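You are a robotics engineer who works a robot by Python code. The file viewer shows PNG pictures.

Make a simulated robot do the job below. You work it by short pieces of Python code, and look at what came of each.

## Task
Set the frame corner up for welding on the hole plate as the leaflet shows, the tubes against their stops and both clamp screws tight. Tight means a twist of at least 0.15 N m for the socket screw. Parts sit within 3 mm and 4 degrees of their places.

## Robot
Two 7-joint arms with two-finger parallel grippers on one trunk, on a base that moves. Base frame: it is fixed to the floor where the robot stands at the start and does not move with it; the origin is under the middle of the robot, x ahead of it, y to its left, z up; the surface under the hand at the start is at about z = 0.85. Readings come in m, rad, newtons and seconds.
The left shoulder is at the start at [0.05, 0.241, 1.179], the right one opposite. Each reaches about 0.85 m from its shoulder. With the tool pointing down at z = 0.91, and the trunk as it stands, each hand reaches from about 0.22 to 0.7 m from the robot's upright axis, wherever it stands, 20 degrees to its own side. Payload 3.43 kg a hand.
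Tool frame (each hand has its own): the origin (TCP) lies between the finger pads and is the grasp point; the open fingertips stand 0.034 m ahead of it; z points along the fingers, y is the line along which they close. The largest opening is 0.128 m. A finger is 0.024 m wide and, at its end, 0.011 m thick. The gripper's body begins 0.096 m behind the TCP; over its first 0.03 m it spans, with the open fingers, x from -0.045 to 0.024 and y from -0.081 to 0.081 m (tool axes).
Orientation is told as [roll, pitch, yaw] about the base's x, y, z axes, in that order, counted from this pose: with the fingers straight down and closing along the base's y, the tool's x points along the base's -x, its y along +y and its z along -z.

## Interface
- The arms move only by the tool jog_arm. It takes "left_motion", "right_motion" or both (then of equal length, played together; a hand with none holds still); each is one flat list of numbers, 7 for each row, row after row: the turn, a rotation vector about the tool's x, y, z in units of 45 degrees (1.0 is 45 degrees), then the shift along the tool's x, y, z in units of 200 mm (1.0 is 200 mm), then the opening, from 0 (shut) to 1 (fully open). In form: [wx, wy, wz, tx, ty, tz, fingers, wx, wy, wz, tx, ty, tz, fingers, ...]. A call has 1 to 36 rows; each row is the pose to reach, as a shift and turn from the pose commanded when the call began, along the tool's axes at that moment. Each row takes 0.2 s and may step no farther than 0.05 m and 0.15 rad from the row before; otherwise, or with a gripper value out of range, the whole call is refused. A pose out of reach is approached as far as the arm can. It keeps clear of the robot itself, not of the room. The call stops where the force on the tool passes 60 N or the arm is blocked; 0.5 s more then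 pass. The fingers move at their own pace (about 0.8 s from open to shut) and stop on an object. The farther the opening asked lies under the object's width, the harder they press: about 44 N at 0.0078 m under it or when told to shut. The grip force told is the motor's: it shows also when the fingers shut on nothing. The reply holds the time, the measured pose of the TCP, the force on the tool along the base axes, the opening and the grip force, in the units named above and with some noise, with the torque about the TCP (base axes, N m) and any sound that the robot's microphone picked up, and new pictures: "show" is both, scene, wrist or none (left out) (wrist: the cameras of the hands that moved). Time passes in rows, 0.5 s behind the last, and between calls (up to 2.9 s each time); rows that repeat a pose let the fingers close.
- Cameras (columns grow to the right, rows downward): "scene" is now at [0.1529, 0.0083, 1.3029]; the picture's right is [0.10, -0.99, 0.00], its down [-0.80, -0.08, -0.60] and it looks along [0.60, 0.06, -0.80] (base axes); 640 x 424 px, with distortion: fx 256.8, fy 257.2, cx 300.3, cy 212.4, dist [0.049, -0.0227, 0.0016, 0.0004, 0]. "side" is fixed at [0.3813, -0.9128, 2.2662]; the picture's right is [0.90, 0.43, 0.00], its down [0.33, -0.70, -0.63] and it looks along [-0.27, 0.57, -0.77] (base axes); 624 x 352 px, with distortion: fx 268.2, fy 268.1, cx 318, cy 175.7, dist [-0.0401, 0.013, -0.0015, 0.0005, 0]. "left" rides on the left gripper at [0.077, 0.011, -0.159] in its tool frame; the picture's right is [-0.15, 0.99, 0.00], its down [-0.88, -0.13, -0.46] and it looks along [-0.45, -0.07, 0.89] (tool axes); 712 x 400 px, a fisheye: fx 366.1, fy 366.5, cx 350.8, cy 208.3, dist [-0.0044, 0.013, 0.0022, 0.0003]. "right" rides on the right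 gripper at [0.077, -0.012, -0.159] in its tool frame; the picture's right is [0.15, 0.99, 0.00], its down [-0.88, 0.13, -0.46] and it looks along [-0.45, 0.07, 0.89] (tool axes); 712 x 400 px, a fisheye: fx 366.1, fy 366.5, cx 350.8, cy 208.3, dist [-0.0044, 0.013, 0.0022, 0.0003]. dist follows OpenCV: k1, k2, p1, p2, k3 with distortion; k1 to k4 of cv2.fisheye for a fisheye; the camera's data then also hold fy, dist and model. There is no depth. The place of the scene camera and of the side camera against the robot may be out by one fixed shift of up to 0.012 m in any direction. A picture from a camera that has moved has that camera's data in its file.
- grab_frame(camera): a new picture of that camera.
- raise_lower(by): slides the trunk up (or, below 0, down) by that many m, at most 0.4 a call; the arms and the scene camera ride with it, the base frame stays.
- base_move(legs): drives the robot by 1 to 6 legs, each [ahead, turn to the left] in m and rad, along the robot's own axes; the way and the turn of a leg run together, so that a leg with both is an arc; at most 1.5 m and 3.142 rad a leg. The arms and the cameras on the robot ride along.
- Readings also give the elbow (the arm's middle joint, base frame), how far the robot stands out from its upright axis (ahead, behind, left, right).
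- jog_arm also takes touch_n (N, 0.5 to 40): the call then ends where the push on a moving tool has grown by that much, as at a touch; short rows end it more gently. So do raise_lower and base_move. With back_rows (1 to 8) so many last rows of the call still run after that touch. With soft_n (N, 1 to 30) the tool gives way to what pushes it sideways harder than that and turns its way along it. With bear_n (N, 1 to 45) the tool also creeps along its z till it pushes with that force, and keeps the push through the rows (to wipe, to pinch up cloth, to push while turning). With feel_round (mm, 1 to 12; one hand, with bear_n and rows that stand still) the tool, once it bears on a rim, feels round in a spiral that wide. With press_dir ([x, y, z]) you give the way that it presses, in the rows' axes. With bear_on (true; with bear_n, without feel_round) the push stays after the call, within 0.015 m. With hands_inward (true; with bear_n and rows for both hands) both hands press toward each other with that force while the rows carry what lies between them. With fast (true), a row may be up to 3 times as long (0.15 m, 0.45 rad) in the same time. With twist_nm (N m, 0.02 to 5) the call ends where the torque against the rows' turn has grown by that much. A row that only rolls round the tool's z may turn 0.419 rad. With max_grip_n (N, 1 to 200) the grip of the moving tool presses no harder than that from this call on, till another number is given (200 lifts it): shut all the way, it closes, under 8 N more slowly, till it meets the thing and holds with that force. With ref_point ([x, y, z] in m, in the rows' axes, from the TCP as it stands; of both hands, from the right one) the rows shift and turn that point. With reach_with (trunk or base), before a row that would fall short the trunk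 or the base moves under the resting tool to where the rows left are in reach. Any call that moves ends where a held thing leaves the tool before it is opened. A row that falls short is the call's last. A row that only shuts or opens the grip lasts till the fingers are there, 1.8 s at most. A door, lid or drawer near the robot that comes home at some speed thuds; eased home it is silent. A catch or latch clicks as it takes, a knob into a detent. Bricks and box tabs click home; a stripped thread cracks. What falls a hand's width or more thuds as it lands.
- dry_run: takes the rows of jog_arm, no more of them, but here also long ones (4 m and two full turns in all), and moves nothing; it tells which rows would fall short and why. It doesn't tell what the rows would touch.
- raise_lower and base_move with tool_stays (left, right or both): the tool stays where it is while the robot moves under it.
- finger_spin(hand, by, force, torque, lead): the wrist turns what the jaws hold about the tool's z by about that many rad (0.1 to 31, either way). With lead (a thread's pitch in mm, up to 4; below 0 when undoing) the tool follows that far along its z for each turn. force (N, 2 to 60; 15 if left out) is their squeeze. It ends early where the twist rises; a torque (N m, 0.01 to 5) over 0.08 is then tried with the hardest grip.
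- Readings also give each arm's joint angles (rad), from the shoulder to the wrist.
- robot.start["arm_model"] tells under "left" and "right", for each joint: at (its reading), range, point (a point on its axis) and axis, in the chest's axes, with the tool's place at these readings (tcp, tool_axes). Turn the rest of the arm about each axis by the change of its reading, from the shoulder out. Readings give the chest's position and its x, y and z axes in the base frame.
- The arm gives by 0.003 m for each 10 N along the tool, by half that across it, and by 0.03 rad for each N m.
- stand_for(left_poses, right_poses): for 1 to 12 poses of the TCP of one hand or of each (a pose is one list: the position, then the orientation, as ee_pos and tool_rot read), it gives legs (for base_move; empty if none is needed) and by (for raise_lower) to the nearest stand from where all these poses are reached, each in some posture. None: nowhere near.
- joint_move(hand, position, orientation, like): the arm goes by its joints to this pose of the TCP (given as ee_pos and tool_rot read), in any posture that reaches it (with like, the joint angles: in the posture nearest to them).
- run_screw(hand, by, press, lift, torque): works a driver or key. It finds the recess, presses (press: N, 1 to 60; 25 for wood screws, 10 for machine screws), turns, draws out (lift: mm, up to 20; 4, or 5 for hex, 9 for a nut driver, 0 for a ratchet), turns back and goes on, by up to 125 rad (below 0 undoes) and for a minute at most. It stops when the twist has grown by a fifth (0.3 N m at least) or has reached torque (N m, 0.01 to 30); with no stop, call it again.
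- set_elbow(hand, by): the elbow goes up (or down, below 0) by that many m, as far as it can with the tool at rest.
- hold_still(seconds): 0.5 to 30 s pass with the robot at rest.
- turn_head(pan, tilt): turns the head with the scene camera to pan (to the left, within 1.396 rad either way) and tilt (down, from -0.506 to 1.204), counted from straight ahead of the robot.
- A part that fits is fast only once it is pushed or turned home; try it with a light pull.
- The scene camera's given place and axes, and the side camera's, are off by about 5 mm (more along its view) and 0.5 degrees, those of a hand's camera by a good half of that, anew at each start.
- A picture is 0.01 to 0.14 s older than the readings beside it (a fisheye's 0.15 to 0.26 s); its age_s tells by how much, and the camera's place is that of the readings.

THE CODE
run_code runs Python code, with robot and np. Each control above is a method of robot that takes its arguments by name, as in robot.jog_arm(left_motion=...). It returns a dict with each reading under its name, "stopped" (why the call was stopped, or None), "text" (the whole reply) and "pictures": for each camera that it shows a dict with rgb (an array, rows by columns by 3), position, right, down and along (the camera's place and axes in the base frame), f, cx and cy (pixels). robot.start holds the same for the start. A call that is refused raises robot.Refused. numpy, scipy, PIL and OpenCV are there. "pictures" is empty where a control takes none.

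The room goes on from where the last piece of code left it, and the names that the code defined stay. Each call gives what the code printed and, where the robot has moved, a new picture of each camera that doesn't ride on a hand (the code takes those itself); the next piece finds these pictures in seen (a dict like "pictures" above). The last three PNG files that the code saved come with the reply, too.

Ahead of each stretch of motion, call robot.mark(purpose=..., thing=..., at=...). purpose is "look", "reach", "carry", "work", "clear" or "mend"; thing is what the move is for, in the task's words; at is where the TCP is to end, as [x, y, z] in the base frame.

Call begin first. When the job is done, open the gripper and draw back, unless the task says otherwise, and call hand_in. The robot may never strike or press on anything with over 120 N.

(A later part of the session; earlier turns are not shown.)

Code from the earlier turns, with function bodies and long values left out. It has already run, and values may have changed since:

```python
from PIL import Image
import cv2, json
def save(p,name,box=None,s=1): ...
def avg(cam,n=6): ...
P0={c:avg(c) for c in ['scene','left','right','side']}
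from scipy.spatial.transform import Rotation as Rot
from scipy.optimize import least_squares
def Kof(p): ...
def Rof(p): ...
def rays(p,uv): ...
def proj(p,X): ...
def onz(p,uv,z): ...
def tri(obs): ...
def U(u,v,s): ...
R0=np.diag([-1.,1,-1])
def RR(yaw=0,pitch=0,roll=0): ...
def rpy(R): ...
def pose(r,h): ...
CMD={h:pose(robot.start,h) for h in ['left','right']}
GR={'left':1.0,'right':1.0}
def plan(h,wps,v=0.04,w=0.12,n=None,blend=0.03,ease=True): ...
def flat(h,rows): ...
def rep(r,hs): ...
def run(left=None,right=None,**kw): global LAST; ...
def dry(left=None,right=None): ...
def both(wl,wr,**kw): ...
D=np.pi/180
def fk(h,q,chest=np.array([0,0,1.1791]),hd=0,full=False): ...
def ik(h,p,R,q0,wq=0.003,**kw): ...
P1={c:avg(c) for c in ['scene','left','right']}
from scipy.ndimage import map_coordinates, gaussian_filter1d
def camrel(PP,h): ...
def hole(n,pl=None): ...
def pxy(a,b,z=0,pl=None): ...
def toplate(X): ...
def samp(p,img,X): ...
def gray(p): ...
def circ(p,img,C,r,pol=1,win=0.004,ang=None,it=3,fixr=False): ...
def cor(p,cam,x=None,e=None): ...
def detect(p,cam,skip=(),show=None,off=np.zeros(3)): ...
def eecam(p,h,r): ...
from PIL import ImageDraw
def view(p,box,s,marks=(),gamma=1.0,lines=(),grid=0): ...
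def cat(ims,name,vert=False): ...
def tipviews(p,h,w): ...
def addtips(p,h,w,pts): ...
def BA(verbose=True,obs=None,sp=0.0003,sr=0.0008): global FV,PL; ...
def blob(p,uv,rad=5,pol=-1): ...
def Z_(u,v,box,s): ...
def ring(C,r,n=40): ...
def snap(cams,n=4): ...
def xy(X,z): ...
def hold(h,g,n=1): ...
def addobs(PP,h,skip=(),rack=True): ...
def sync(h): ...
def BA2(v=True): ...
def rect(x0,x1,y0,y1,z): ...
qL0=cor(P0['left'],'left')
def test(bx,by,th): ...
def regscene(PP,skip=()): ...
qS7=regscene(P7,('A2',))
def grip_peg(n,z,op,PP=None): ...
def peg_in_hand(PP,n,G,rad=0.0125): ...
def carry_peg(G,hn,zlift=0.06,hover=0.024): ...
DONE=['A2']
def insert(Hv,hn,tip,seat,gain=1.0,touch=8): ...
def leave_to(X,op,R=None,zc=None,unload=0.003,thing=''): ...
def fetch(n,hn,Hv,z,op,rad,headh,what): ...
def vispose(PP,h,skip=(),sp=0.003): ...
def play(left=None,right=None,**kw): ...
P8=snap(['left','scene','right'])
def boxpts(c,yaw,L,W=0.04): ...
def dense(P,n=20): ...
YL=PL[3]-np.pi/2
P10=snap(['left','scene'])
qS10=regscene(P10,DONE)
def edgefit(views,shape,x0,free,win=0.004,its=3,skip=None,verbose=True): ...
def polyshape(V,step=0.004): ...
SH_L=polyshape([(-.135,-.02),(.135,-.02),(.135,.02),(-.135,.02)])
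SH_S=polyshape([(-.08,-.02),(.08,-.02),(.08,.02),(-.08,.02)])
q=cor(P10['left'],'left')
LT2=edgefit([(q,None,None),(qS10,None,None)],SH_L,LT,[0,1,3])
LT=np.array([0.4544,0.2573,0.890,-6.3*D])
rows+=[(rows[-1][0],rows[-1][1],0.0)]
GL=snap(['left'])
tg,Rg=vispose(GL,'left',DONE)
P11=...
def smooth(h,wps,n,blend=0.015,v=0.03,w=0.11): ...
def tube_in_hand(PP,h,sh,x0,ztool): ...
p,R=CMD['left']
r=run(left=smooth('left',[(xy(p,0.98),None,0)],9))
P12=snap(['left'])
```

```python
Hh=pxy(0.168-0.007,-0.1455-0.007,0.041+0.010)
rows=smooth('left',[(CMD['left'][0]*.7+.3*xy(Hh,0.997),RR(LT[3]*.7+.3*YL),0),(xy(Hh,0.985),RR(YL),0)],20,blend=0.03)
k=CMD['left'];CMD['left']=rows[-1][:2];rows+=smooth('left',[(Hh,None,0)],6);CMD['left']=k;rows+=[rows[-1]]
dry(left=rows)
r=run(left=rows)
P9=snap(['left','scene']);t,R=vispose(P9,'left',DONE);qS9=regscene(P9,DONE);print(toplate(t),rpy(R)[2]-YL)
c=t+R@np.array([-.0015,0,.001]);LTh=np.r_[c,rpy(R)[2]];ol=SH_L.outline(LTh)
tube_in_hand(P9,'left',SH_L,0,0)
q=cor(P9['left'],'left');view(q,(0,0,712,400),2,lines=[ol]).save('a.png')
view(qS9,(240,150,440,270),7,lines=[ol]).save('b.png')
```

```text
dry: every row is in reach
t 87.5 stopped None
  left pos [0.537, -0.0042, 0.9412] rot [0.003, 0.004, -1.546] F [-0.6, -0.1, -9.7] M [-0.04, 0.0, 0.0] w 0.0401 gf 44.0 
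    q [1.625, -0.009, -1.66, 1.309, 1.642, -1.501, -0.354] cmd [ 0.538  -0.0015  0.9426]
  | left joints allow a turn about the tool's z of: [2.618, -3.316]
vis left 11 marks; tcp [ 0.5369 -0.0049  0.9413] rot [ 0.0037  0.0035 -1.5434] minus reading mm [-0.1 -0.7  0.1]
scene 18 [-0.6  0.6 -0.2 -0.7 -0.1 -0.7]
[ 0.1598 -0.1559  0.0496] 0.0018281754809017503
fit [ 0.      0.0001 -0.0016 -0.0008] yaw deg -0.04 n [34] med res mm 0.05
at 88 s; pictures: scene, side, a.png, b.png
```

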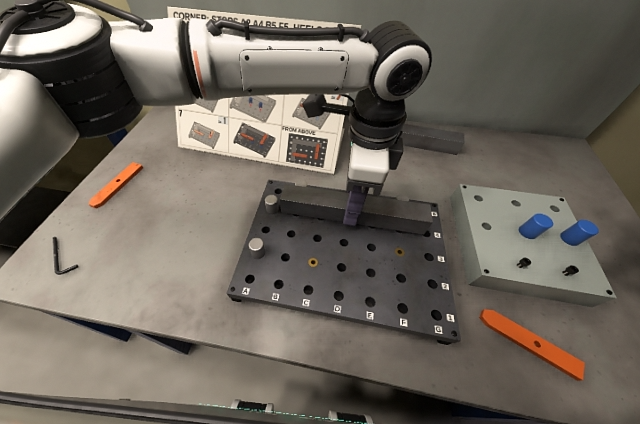

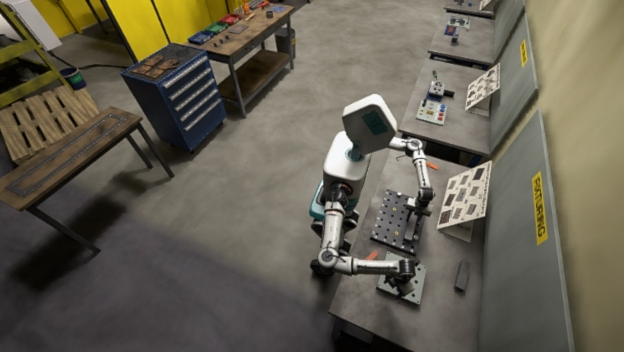

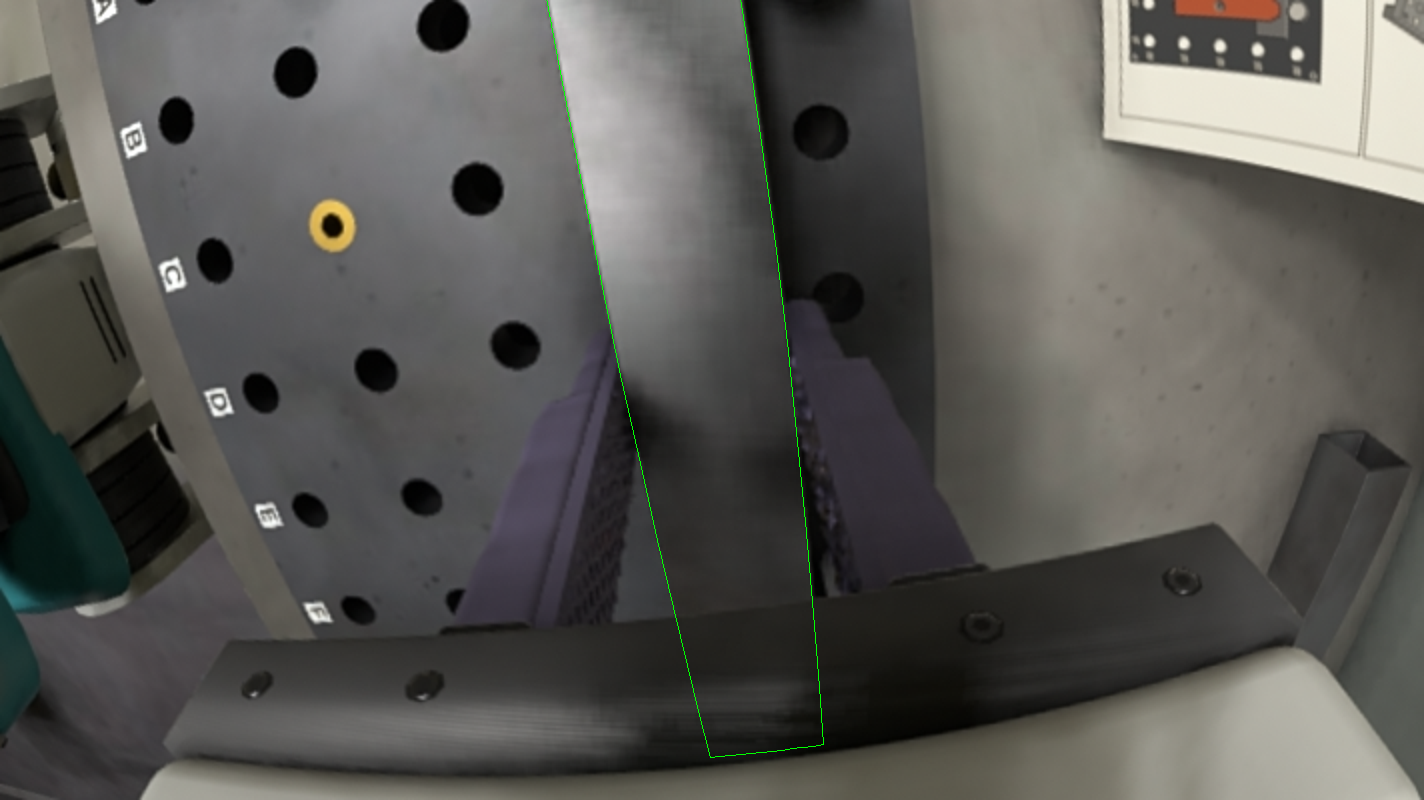

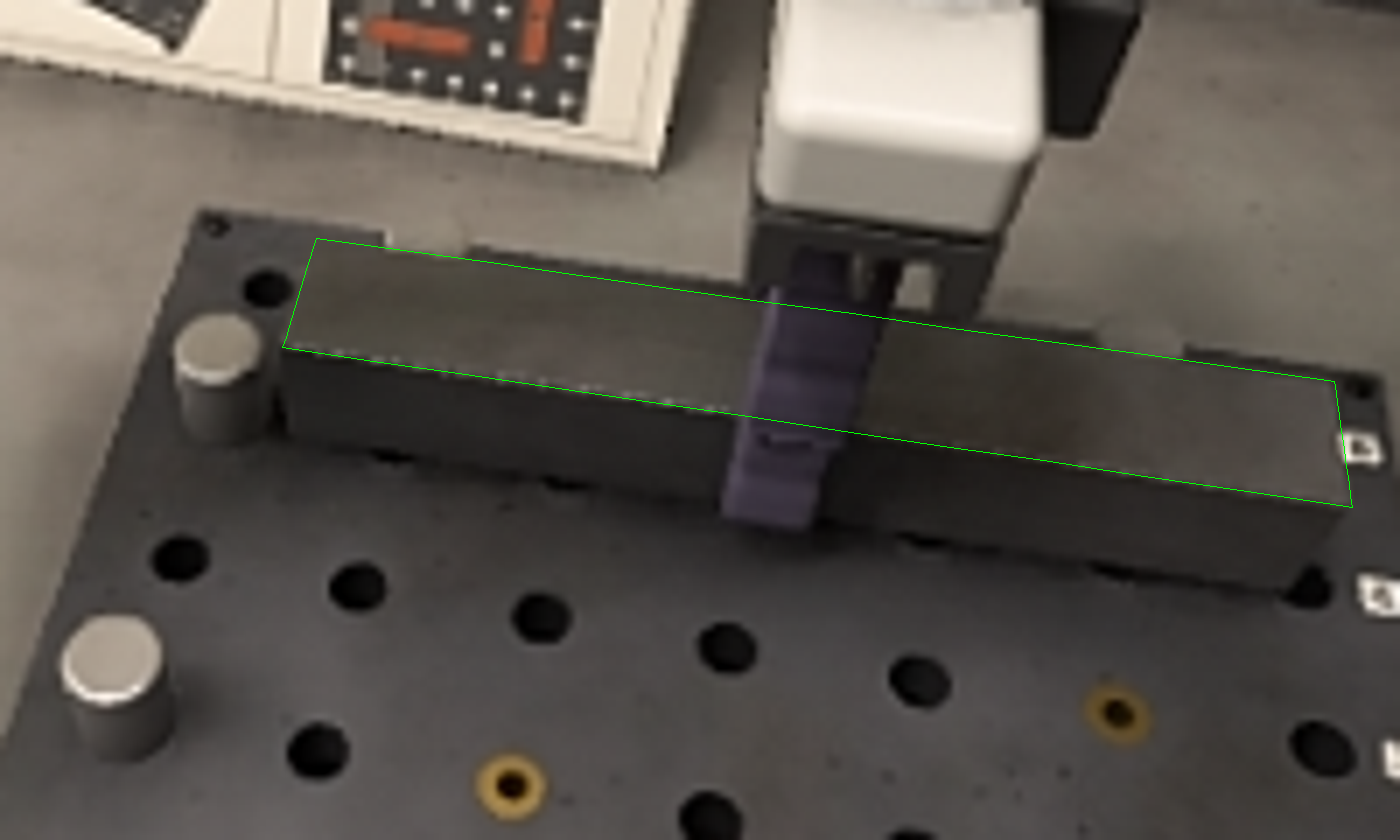

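```python
CMD['left']=P9['vis_left'];t,R=CMD['left']
robot.mark(purpose='work',thing='long tube against its stops',at=list(pxy(0.168,-0.1455,0.041)))
seq=[(.162,-.1545,.047),(.165,-.153,.0445),(.168,-.152,.043),(.1705,-.1505,.0425),(.171,-.148,.0425),(.171,-.1455,.0425),(.171,-.143,.0425),(.171,-.1415,.0425),(.171,-.1415,.0425),(.171,-.1415,.0425)]
r=run(left=[(pxy(*s),RR(YL),0) for s in seq])
P9=snap(['left','scene']);t,R=vispose(P9,'left',DONE);qS9=regscene(P9,DONE);print(toplate(t),rpy(R)[2]-YL)
c=t+R@np.array([-.0015,0,.001]);LTh=np.r_[c,rpy(R)[2]];ol=SH_L.outline(LTh)
view(qS9,(240,150,440,270),7,lines=[ol],gamma=.7).save('b.png')
```

```text
t 89.6 stopped None
  left pos [0.5461, 0.0063, 0.9371] rot [-0.009, -0.012, -1.542] F [-1.3, -11.5, -7.6] M [-0.11, 0.11, 0.24] w 0.0401 gf 44.0 
    q [1.6, 0.017, -1.662, 1.286, 1.637, -1.485, -0.4] cmd [0.5477 0.0098 0.9341]
  | left joints allow a turn about the tool's z of: [2.443, -3.491]
vis left 10 marks; tcp [0.5453 0.005  0.9367] rot [-0.0077 -0.0109 -1.543 ] minus reading mm [-0.8 -1.3 -0.4]
scene 19 [-0.6  0.6 -0.1 -0.4  0.1 -1.2]
[ 0.1685 -0.1462  0.0451] 0.002204012338573369
at 90 s; pictures: scene, side, b.png
```

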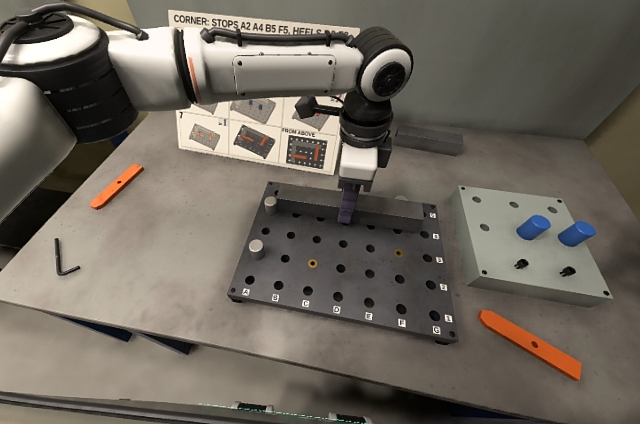

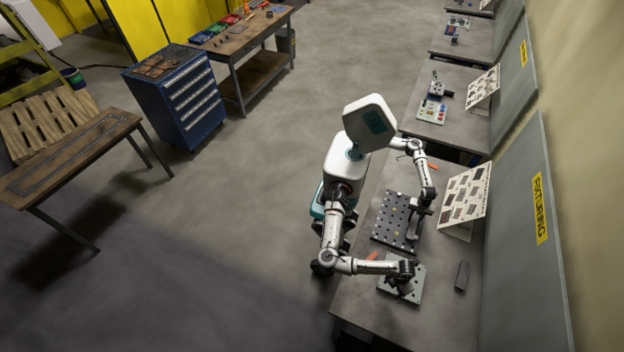

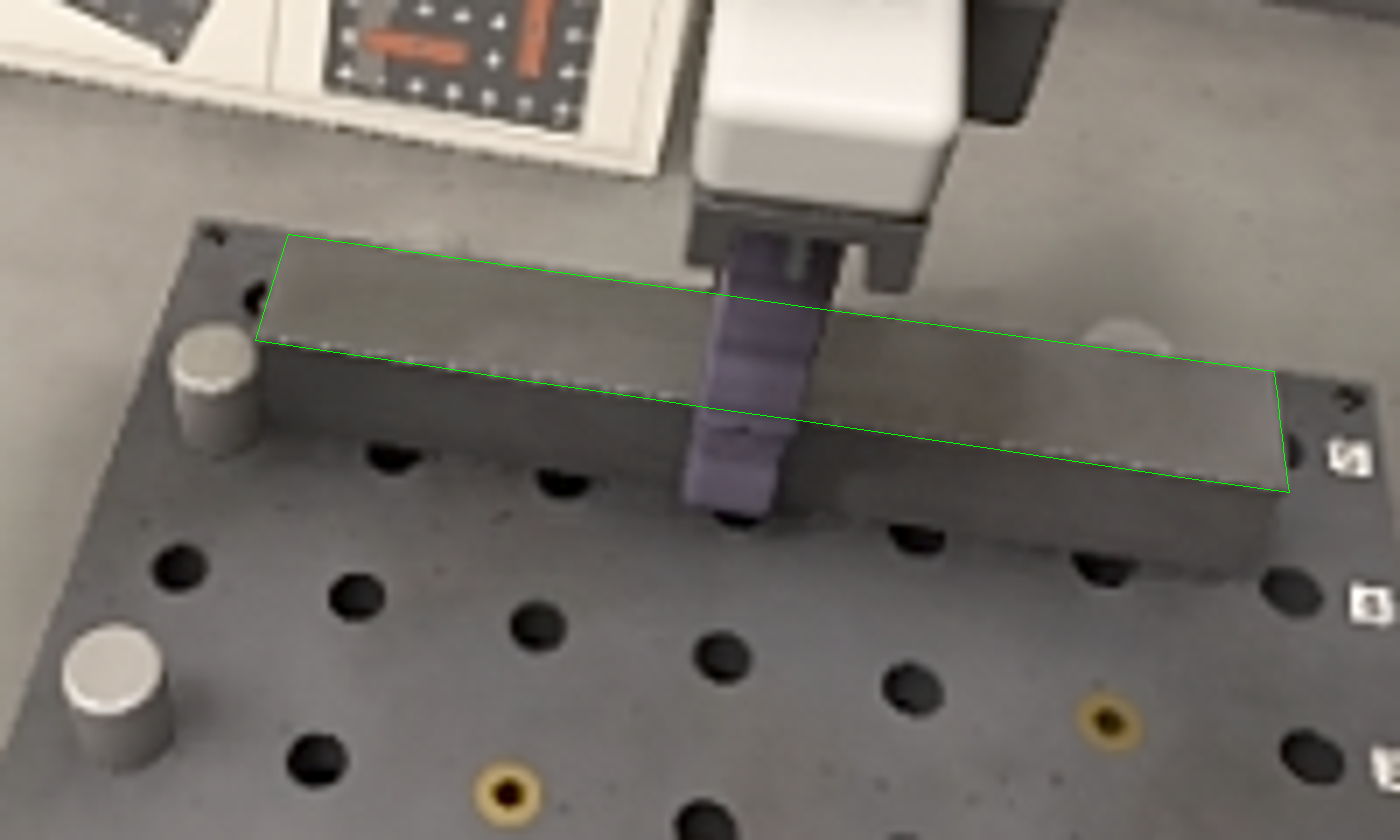

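```python
seq=[(.172,-.143,.041),(.1725,-.1435,.039),(.1725,-.1435,.037),(.1725,-.1435,.0355),(.1725,-.1435,.0355),(.1725,-.1435,.0355)]
r=run(left=[(pxy(*s),RR(YL),0) for s in seq])
P9=snap(['left','scene']);t,R=vispose(P9,'left',DONE);qS9=regscene(P9,DONE);print(toplate(t),rpy(R)[2]-YL)
LTgoal=np.r_[pxy(.168,-.147,.04),YL];ol=SH_L.outline(LTgoal)
q=cor(P9['left'],'left');x=edgefit([(q,lambda P,uv:(uv[:,1]<150),None)],SH_L,LTgoal,[0,2,3],win=.003);print(toplate(x[:3]),(x[3]-YL)/D)
view(qS9,(240,150,440,270),7,lines=[ol],gamma=.7).save('b.png')
```

```text
t 90.9 stopped None
  left pos [0.5469, 0.0053, 0.9314] rot [-0.013, -0.008, -1.543] F [-4.9, -6.3, -4.4] M [-0.02, 0.12, 0.25] w 0.0401 gf 44.4 
    q [1.592, 0.007, -1.667, 1.271, 1.632, -1.485, -0.407] cmd [0.5493 0.0078 0.9271]
  | left joints allow a turn about the tool's z of: [2.443, -3.491]
vis left 10 marks; tcp [0.5455 0.0048 0.9315] rot [-0.0111 -0.0062 -1.5434] minus reading mm [-1.4 -0.5  0.1]
scene 19 [-0.7  0.8 -0.2 -0.9 -0.1 -1.2]
[ 0.1687 -0.1464  0.0398] 0.0017985985714046304
fit [ 0.5456  0.0042  0.93   -1.5452] yaw deg -88.54 n [34] med res mm 0.07
[ 0.1688 -0.147   0.0384] -0.0015819008425651524
at 91 s; pictures: scene, side, b.png
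```

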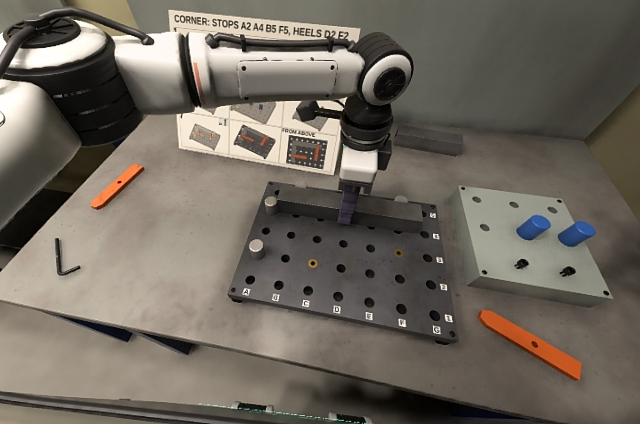

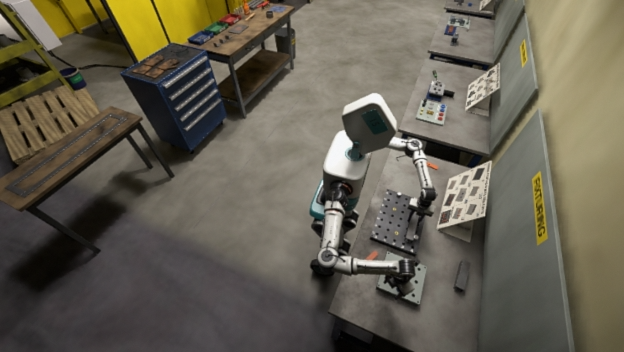

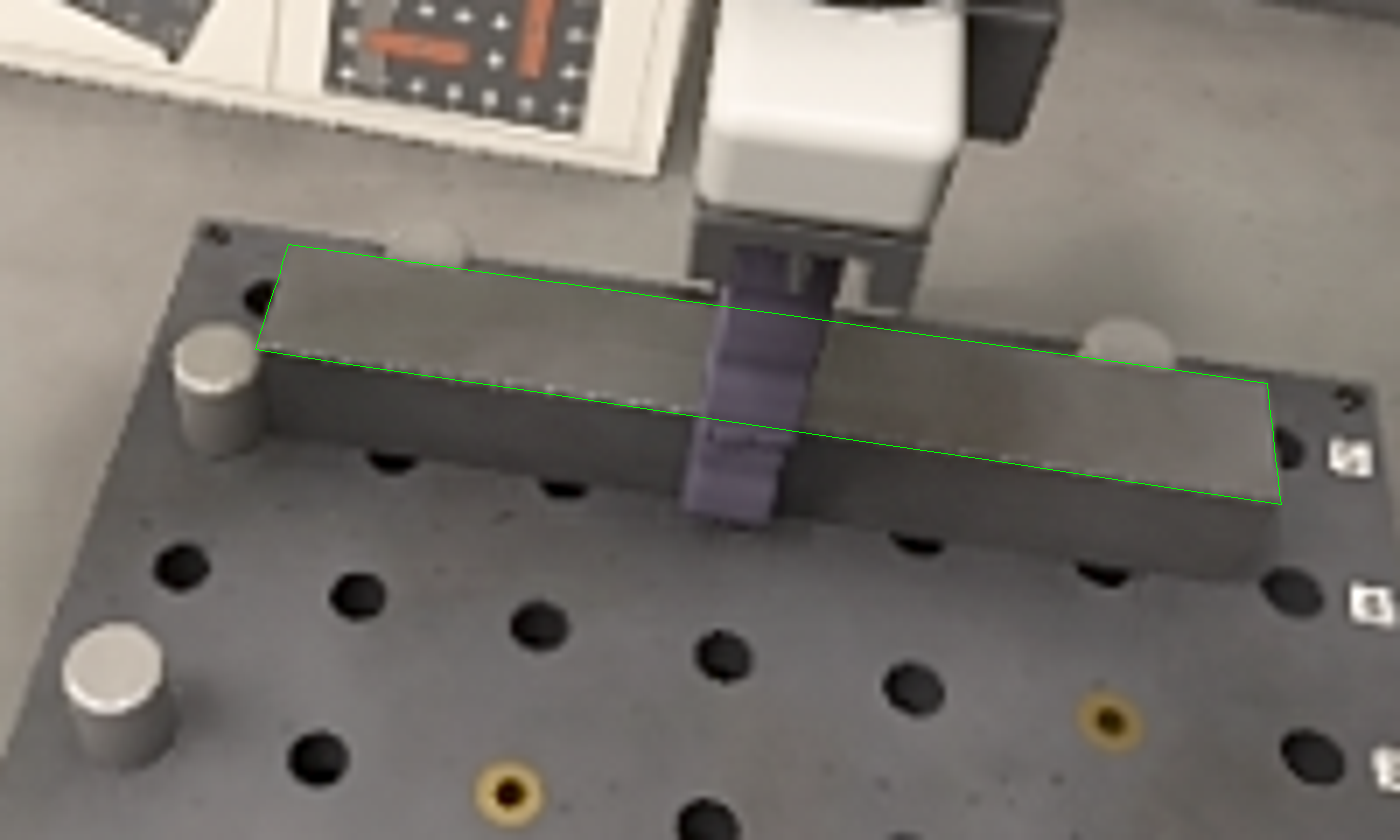

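```python
qa=cor(P8['left'],'left');qb=cor(P0['right'],'right');qc=cor(P1['left'],'left')
def ortho(q,c,yaw,Lx,Ly,res=0.00015):
    u=np.array([np.cos(yaw),np.sin(yaw),0]);v=np.array([-u[1],u[0],0])
    a=np.arange(-Lx/2,Lx/2,res);b=np.arange(Ly/2,-Ly/2,-res);X=np.array(c[:3])+a[None,:,None]*u+b[:,None,None]*v
    uv=proj(q,X.reshape(-1,3)).reshape(X.shape[:2]+(2,)).astype(np.float32)
    im=Image.fromarray(cv2.remap(q['rgb'],uv[...,0],uv[...,1],cv2.INTER_CUBIC));d=ImageDraw.Draw(im)
    for k in np.arange(-.1,.11,.01):
        x=(k+Lx/2)/res;d.line([x,0,x,14 if abs(k)>1e-6 else 30],fill=(0,255,0));y=(Ly/2-k)/res;d.line([0,y,14 if abs(k)>1e-6 else 30,y],fill=(0,255,0))
    return im
cat([ortho(qa,[0.5493,0.534,0.8616],174*D,.2,.06),ortho(qb,[0.3817,-0.3124,0.8618],62*D,.2,.06),ortho(qS7,[0.3817,-0.3124,0.8618],62*D,.2,.06)],'a.png',True)
```

```text
at 91 s; pictures: a.png
```

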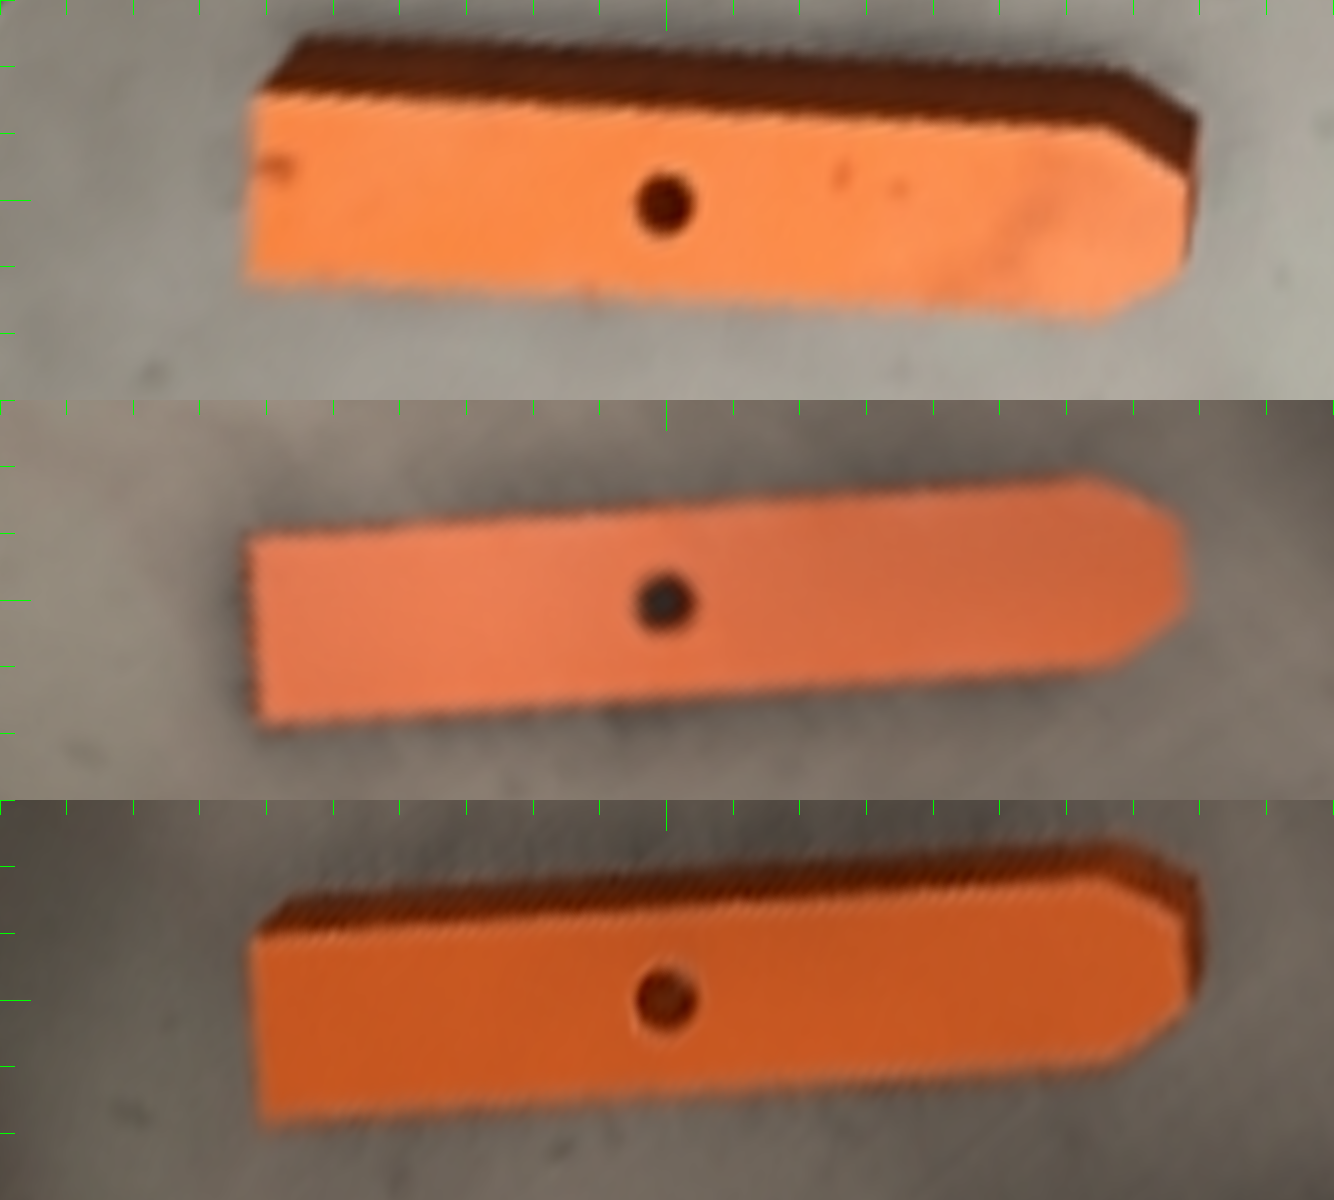

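```python
SH_C=polyshape([(-.062,-.014),(.066,-.014),(.078,-.006),(.078,.006),(.066,.014),(-.062,.014)],0.003)
red=lambda q:q['rgb'][...,0].astype(float)*1.0
def orange(q):
    a=q['rgb'].astype(float);return a[...,0]-a[...,2]*0.8
CL=edgefit([(q,None,orange(q)) for q in (qa,qS7,cor(P12['left'],'left'))],SH_C,[0.5493,0.534,0.8616,172*D],[0,1,2,3])
CR=edgefit([(q,None,orange(q)) for q in (qb,qS7,qL0)],SH_C,[0.3817,-0.3124,0.8618,66*D],[0,1,2,3])
robot.mark(purpose='clear',thing='long tube',at=[0.535,0.535,0.99])
p=pxy(.170,-.145,.039);rows=[(p,RR(YL),0),(p,RR(YL),0.062/.128)]
k=CMD['left'];CMD['left']=(p,RR(YL));GR['left']=0.062/.128
YCL=CL[3]-np.pi
GCL=CL[:3]+0.006*np.array([np.cos(CL[3]),np.sin(CL[3]),0])
rows+=plan('left',[(xy(p,0.985),None,None),(xy(p,1.01),None,None),(np.array([0.50,0.30,1.02]),RR(-40*D),None),(xy(GCL,0.99),RR(YCL),0.055)],blend=0.03)
CMD['left']=k
dry(left=rows);r=run(left=rows)
P13=snap(['left','scene']);vispose(P13,'left',DONE);qS13=regscene(P13,DONE)
LTf=edgefit([(qS13,None,None)],SH_L,LTgoal,[0,1,3],win=.003);print(toplate(LTf[:3]),(LTf[3]-YL)/D)
view(qS13,(240,150,440,270),7,lines=[SH_L.outline(LTgoal)],gamma=.7).save('b.png')
```

```text
fit [0.5497 0.5345 0.8611 2.9939] yaw deg 171.54 n [103, 103, 103] med res mm 0.52
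fit [ 0.3819 -0.3126  0.8612  1.1512] yaw deg 65.96 n [103, 103, 103] med res mm 0.23
dry: every row is in reach
t 96.1 stopped None
  left pos [0.5463, 0.5381, 0.9907] rot [-0.003, 0.004, -0.151] F [0.2, 0.5, 0.5] M [-0.01, 0.01, 0.0] w 0.0548 gf 0.1 
    q [1.742, 0.997, -1.709, 1.129, 1.655, -1.618, -0.147] cmd [0.5438 0.5354 0.99  ]
  | left joints allow a turn about the tool's z of: [2.793, -3.142]
vis left 1 marks; tcp [0.5453 0.5377 0.9909] rot [-0.0031  0.004  -0.1511] minus reading mm [-1.  -0.4  0.2]
scene 19 [-0.8  0.9 -0.2 -1.2 -0.3 -1.2]
fit [ 0.5444  0.0041  0.9316 -1.5475] yaw deg -88.67 n [154] med res mm 0.48
[ 0.1676 -0.1471  0.04  ] -0.1342329005688375
at 96 s; pictures: scene, side, b.png
```

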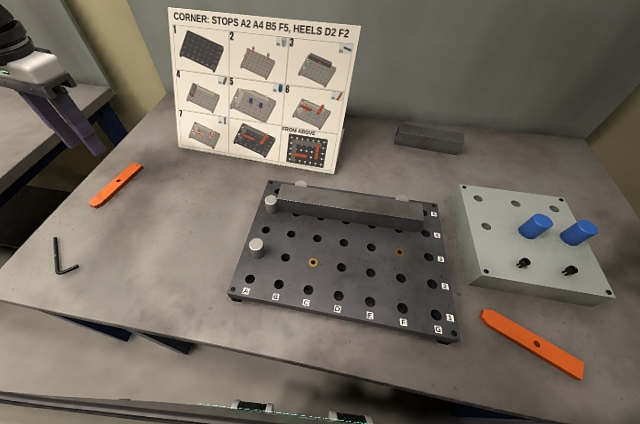

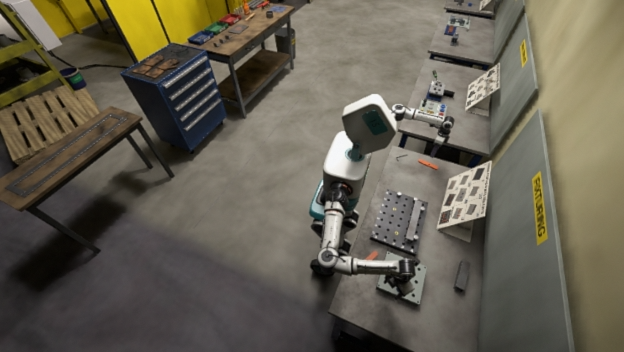

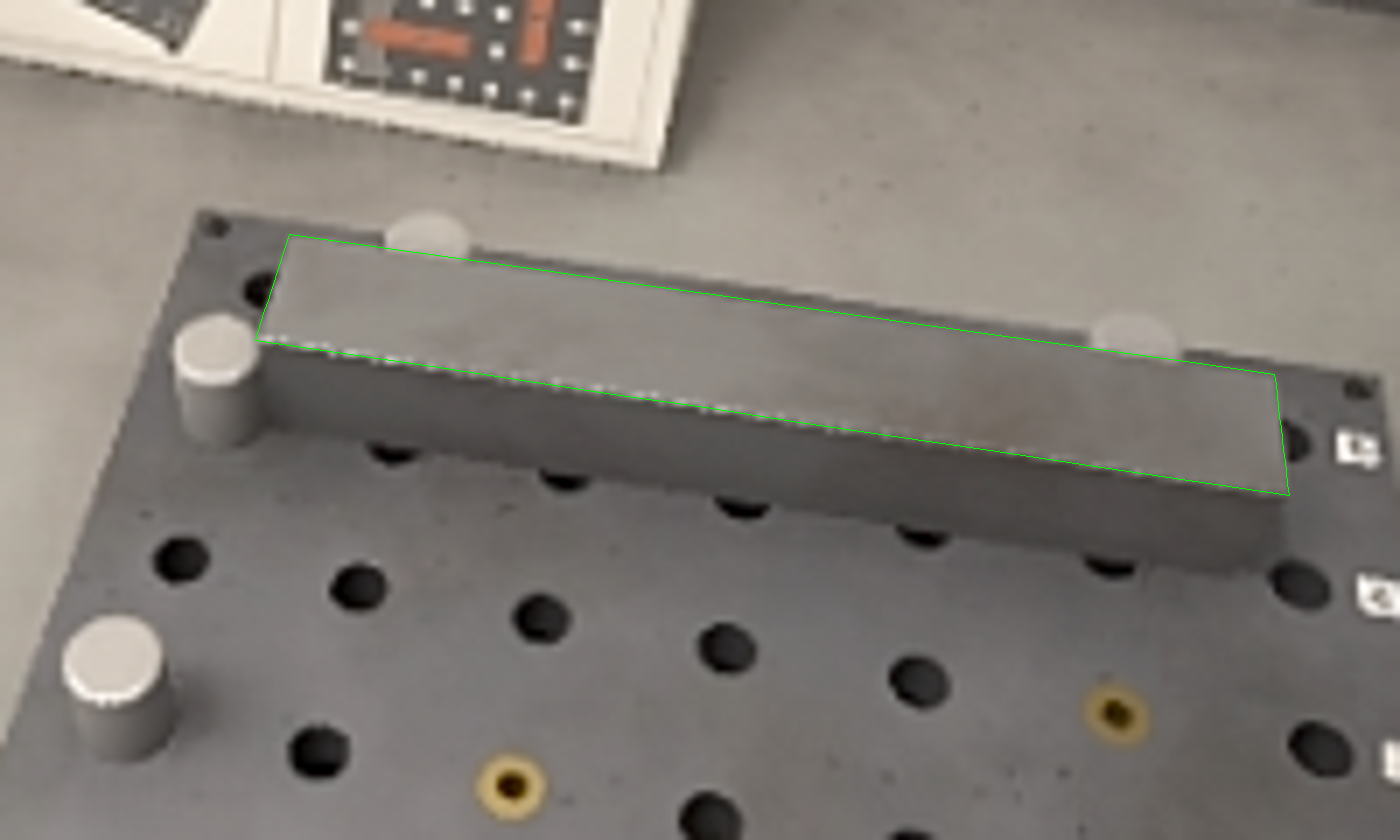

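```python
ST=np.array([0.856,-0.181,0.890,-95*D])
ST=edgefit([(qS13,None,None),(cor(P9['left'],'left'),lambda P,uv:uv[:,1]<270,None)],SH_S,ST,[0,1,3],win=.006)
view(qS13,(380,110,480,165),12,lines=[SH_S.outline(ST)],gamma=.7).save('a.png')
robot.mark(purpose='reach',thing='short tube',at=list(xy(ST,0.891)))
r=robot.base_move(legs=[[0,34*D]]);LAST=r;print(r['text']);sync('left');sync('right')
P14=snap(['right','scene']);vispose(P14,'right',DONE);qS14=regscene(P14,DONE)
view(cor(P14['right'],'right'),(0,0,712,400),2,lines=[SH_S.outline(ST)]).save('b.png')
```

```text
fit [ 0.855  -0.1827  0.89   -1.663 ] yaw deg -95.28 n [73, 22] med res mm 0.83
time_s: 98.5
left_ee_pos: [0.154, 0.7115, 0.9915]
left_tool_rot: [-0.003, 0.003, 0.461]
left_force: [0.0, 0.3, -1.6]
left_moment: [-0.02, -0.01, 0.0]
left_width: 0.0548
left_grasp_force: 0.0
left_joint angles: [1.74, 0.997, -1.707, 1.129, 1.655, -1.62, -0.147]
left_elbow: [-0.0833, 0.5239, 1.2106]
right_ee_pos: [0.7085, -0.1073, 1.0206]
right_tool_rot: [0.004, 0.003, -1.586]
right_force: [0.5, 0.4, -0.5]
right_moment: [-0.01, 0.0, 0.02]
right_width: 0.0695
right_grasp_force: 0.0
right_joint angles: [1.977, 1.459, -1.787, 1.665, 1.632, -1.751, 2.527]
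right_elbow: [0.5161, -0.3304, 1.2001]
trunk travel left (down, up): [-0.355, 0.046]
robot x, y, heading: [0.078, 0.0039, 0.736]
stands out: [0.58, 0.28, 0.552, 0.6]
chest position: [0.0756, 0.0047, 1.1838]
chest axes: [[0.7422, 0.6702, 0.0001], [-0.6702, 0.7422, -0.0002], [-0.0002, 0.0001, 1.0]]
head pan, tilt: [0.099, 0.929]
vis right 11 marks; tcp [ 0.7074 -0.1074  1.0212] rot [ 0.0056  0.0024 -1.5876] minus reading mm [-1.1 -0.1  0.6]
scene 16 [-5.  -0.4 -0.9 -0.3 -1.5 -0.9]
at 98 s; pictures: scene, side, a.png, b.png
```

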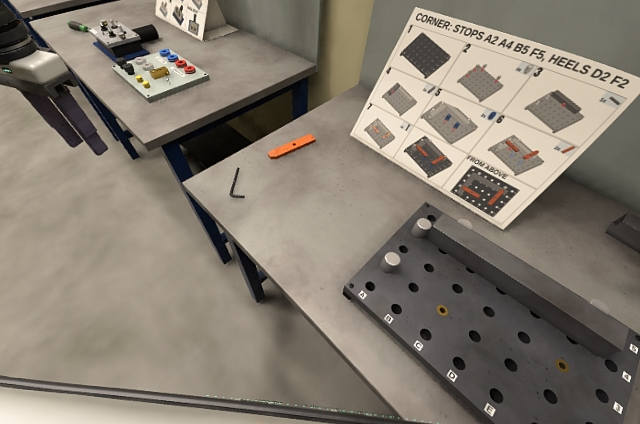

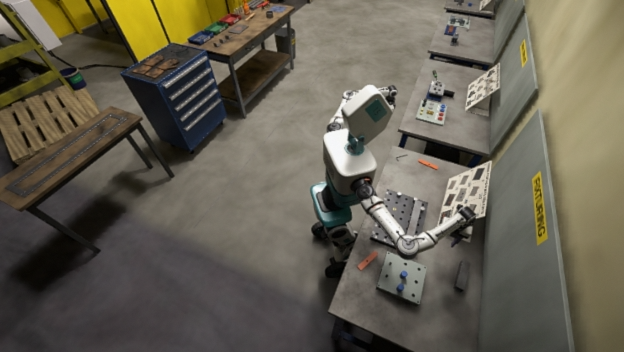

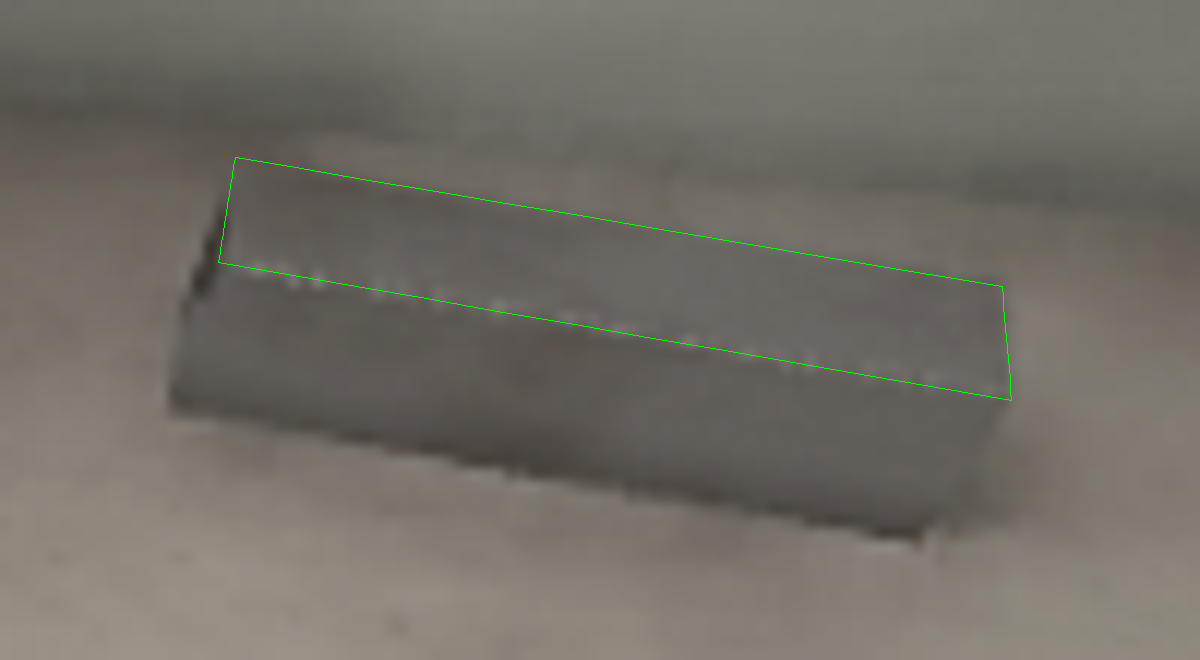

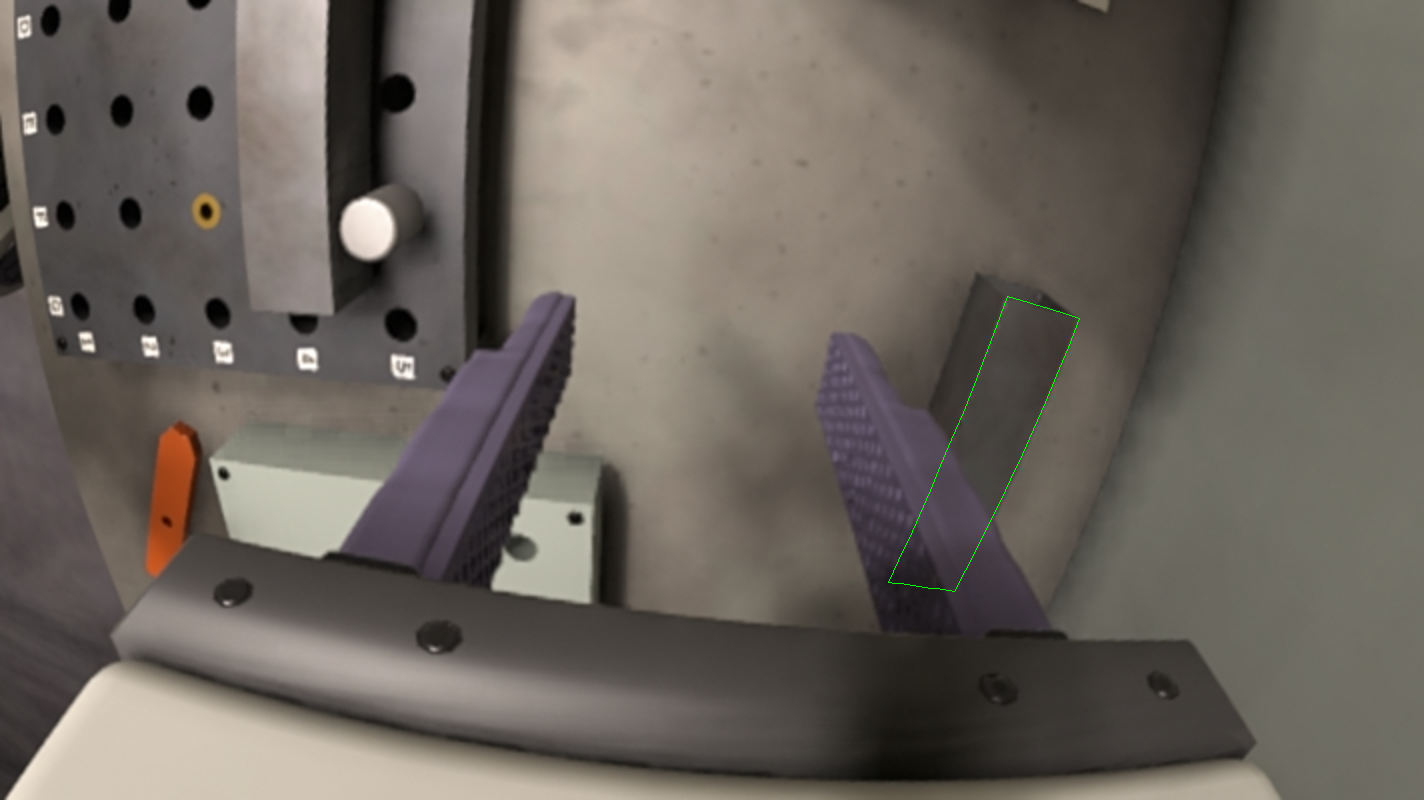

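```python
q=cor(P14['right'],'right')
print(onz(q,[U(1229,5,2),U(1208,150,2),U(1160,330,2),U(1100,490,2),U(1050,610,2)],0.851))
ST=edgefit([(qS13,None,None),(q,lambda P,uv:uv[:,1]<215,None),(cor(P9['left'],'left'),lambda P,uv:uv[:,1]<270,None)],SH_S,ST,[0,1,3],win=.003)
CMD['right']=P14['vis_right']
rows=plan('right',[(xy(ST,0.99),RR(ST[3]),0.064),(xy(ST,0.95),None,None)],v=0.03,blend=0.03);rows+=[rows[-1]]
dry(right=rows+[(xy(ST,0.92),RR(ST[3]),.5),(xy(ST,0.89),RR(ST[3]),.5)])
view(q,(440,100,660,330),6,gamma=.6,lines=[SH_S.outline(ST)]).save('a.png')
```

```text
[[ 0.9531  0.0679  0.851 ]
 [ 0.9591 -0.01    0.851 ]
 [ 0.9617 -0.1116  0.851 ]
 [ 0.9623 -0.2145  0.851 ]
 [ 0.9666 -0.3085  0.851 ]]
fit [ 0.8551 -0.183   0.89   -1.6557] yaw deg -94.86 n [69, 42, 22] med res mm 0.60
dry: every row is in reach
at 98 s; pictures: scene, side, a.png
```

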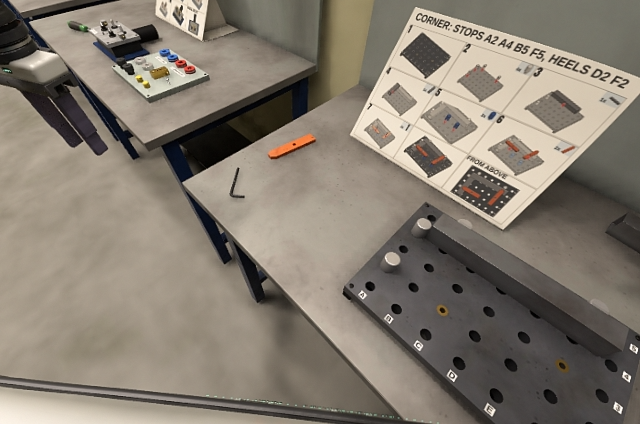

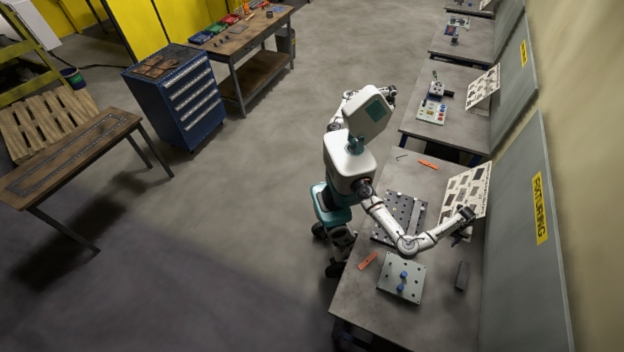

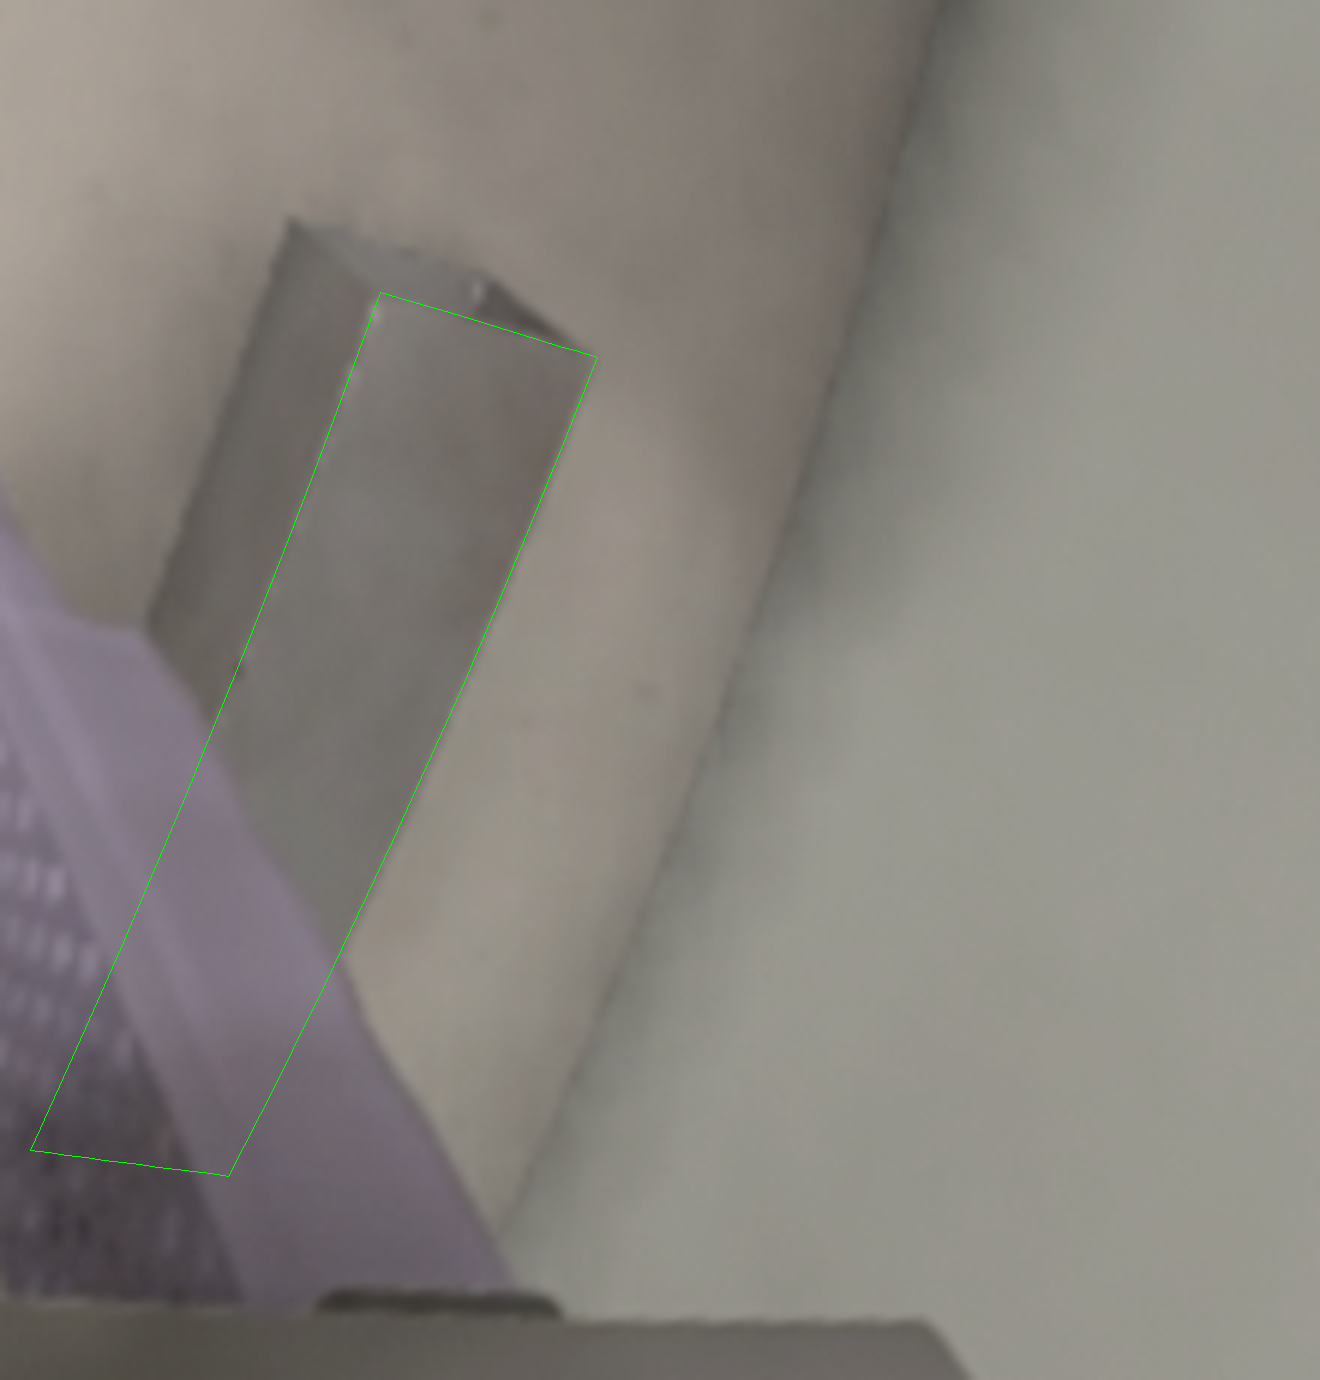

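```python
uS=np.array([np.cos(ST[3]),np.sin(ST[3]),0]);GS=ST[:3]+0.014*uS
rows=plan('right',[(xy(GS,0.99),RR(ST[3]),0.064),(xy(GS,0.95),None,None)],v=0.03,blend=0.03);rows+=[rows[-1]]
r=run(right=rows)
P15=snap(['right']);t,R=vispose(P15,'right',DONE);q=cor(P15['right'],'right')
ST2=edgefit([(q,lambda P,uv:uv[:,1]<285,None)],SH_S,ST,[0,1,3],win=.004)
view(q,(0,0,712,400),2,lines=[SH_S.outline(ST2)],gamma=.7).save('b.png')
```

```text
t 101.2 stopped None
  right pos [0.8543, -0.1963, 0.9496] rot [-0.002, 0.002, -1.652] F [-0.1, -0.6, -0.3] M [-0.04, -0.02, -0.02] w 0.0648 gf 0.0 
    q [1.665, 1.194, -1.754, 0.745, 1.669, -1.532, 1.932] cmd [ 0.8539 -0.197   0.95  ]
  | right joints allow a turn about the tool's z of: [1.047, -4.887]
vis right 4 marks; tcp [ 0.8541 -0.196   0.9496] rot [-0.0021  0.0008 -1.6521] minus reading mm [-0.2  0.3  0. ]
fit [ 0.855  -0.1833  0.89   -1.6531] yaw deg -94.72 n [100] med res mm 0.16
at 101 s; pictures: scene, side, b.png
```

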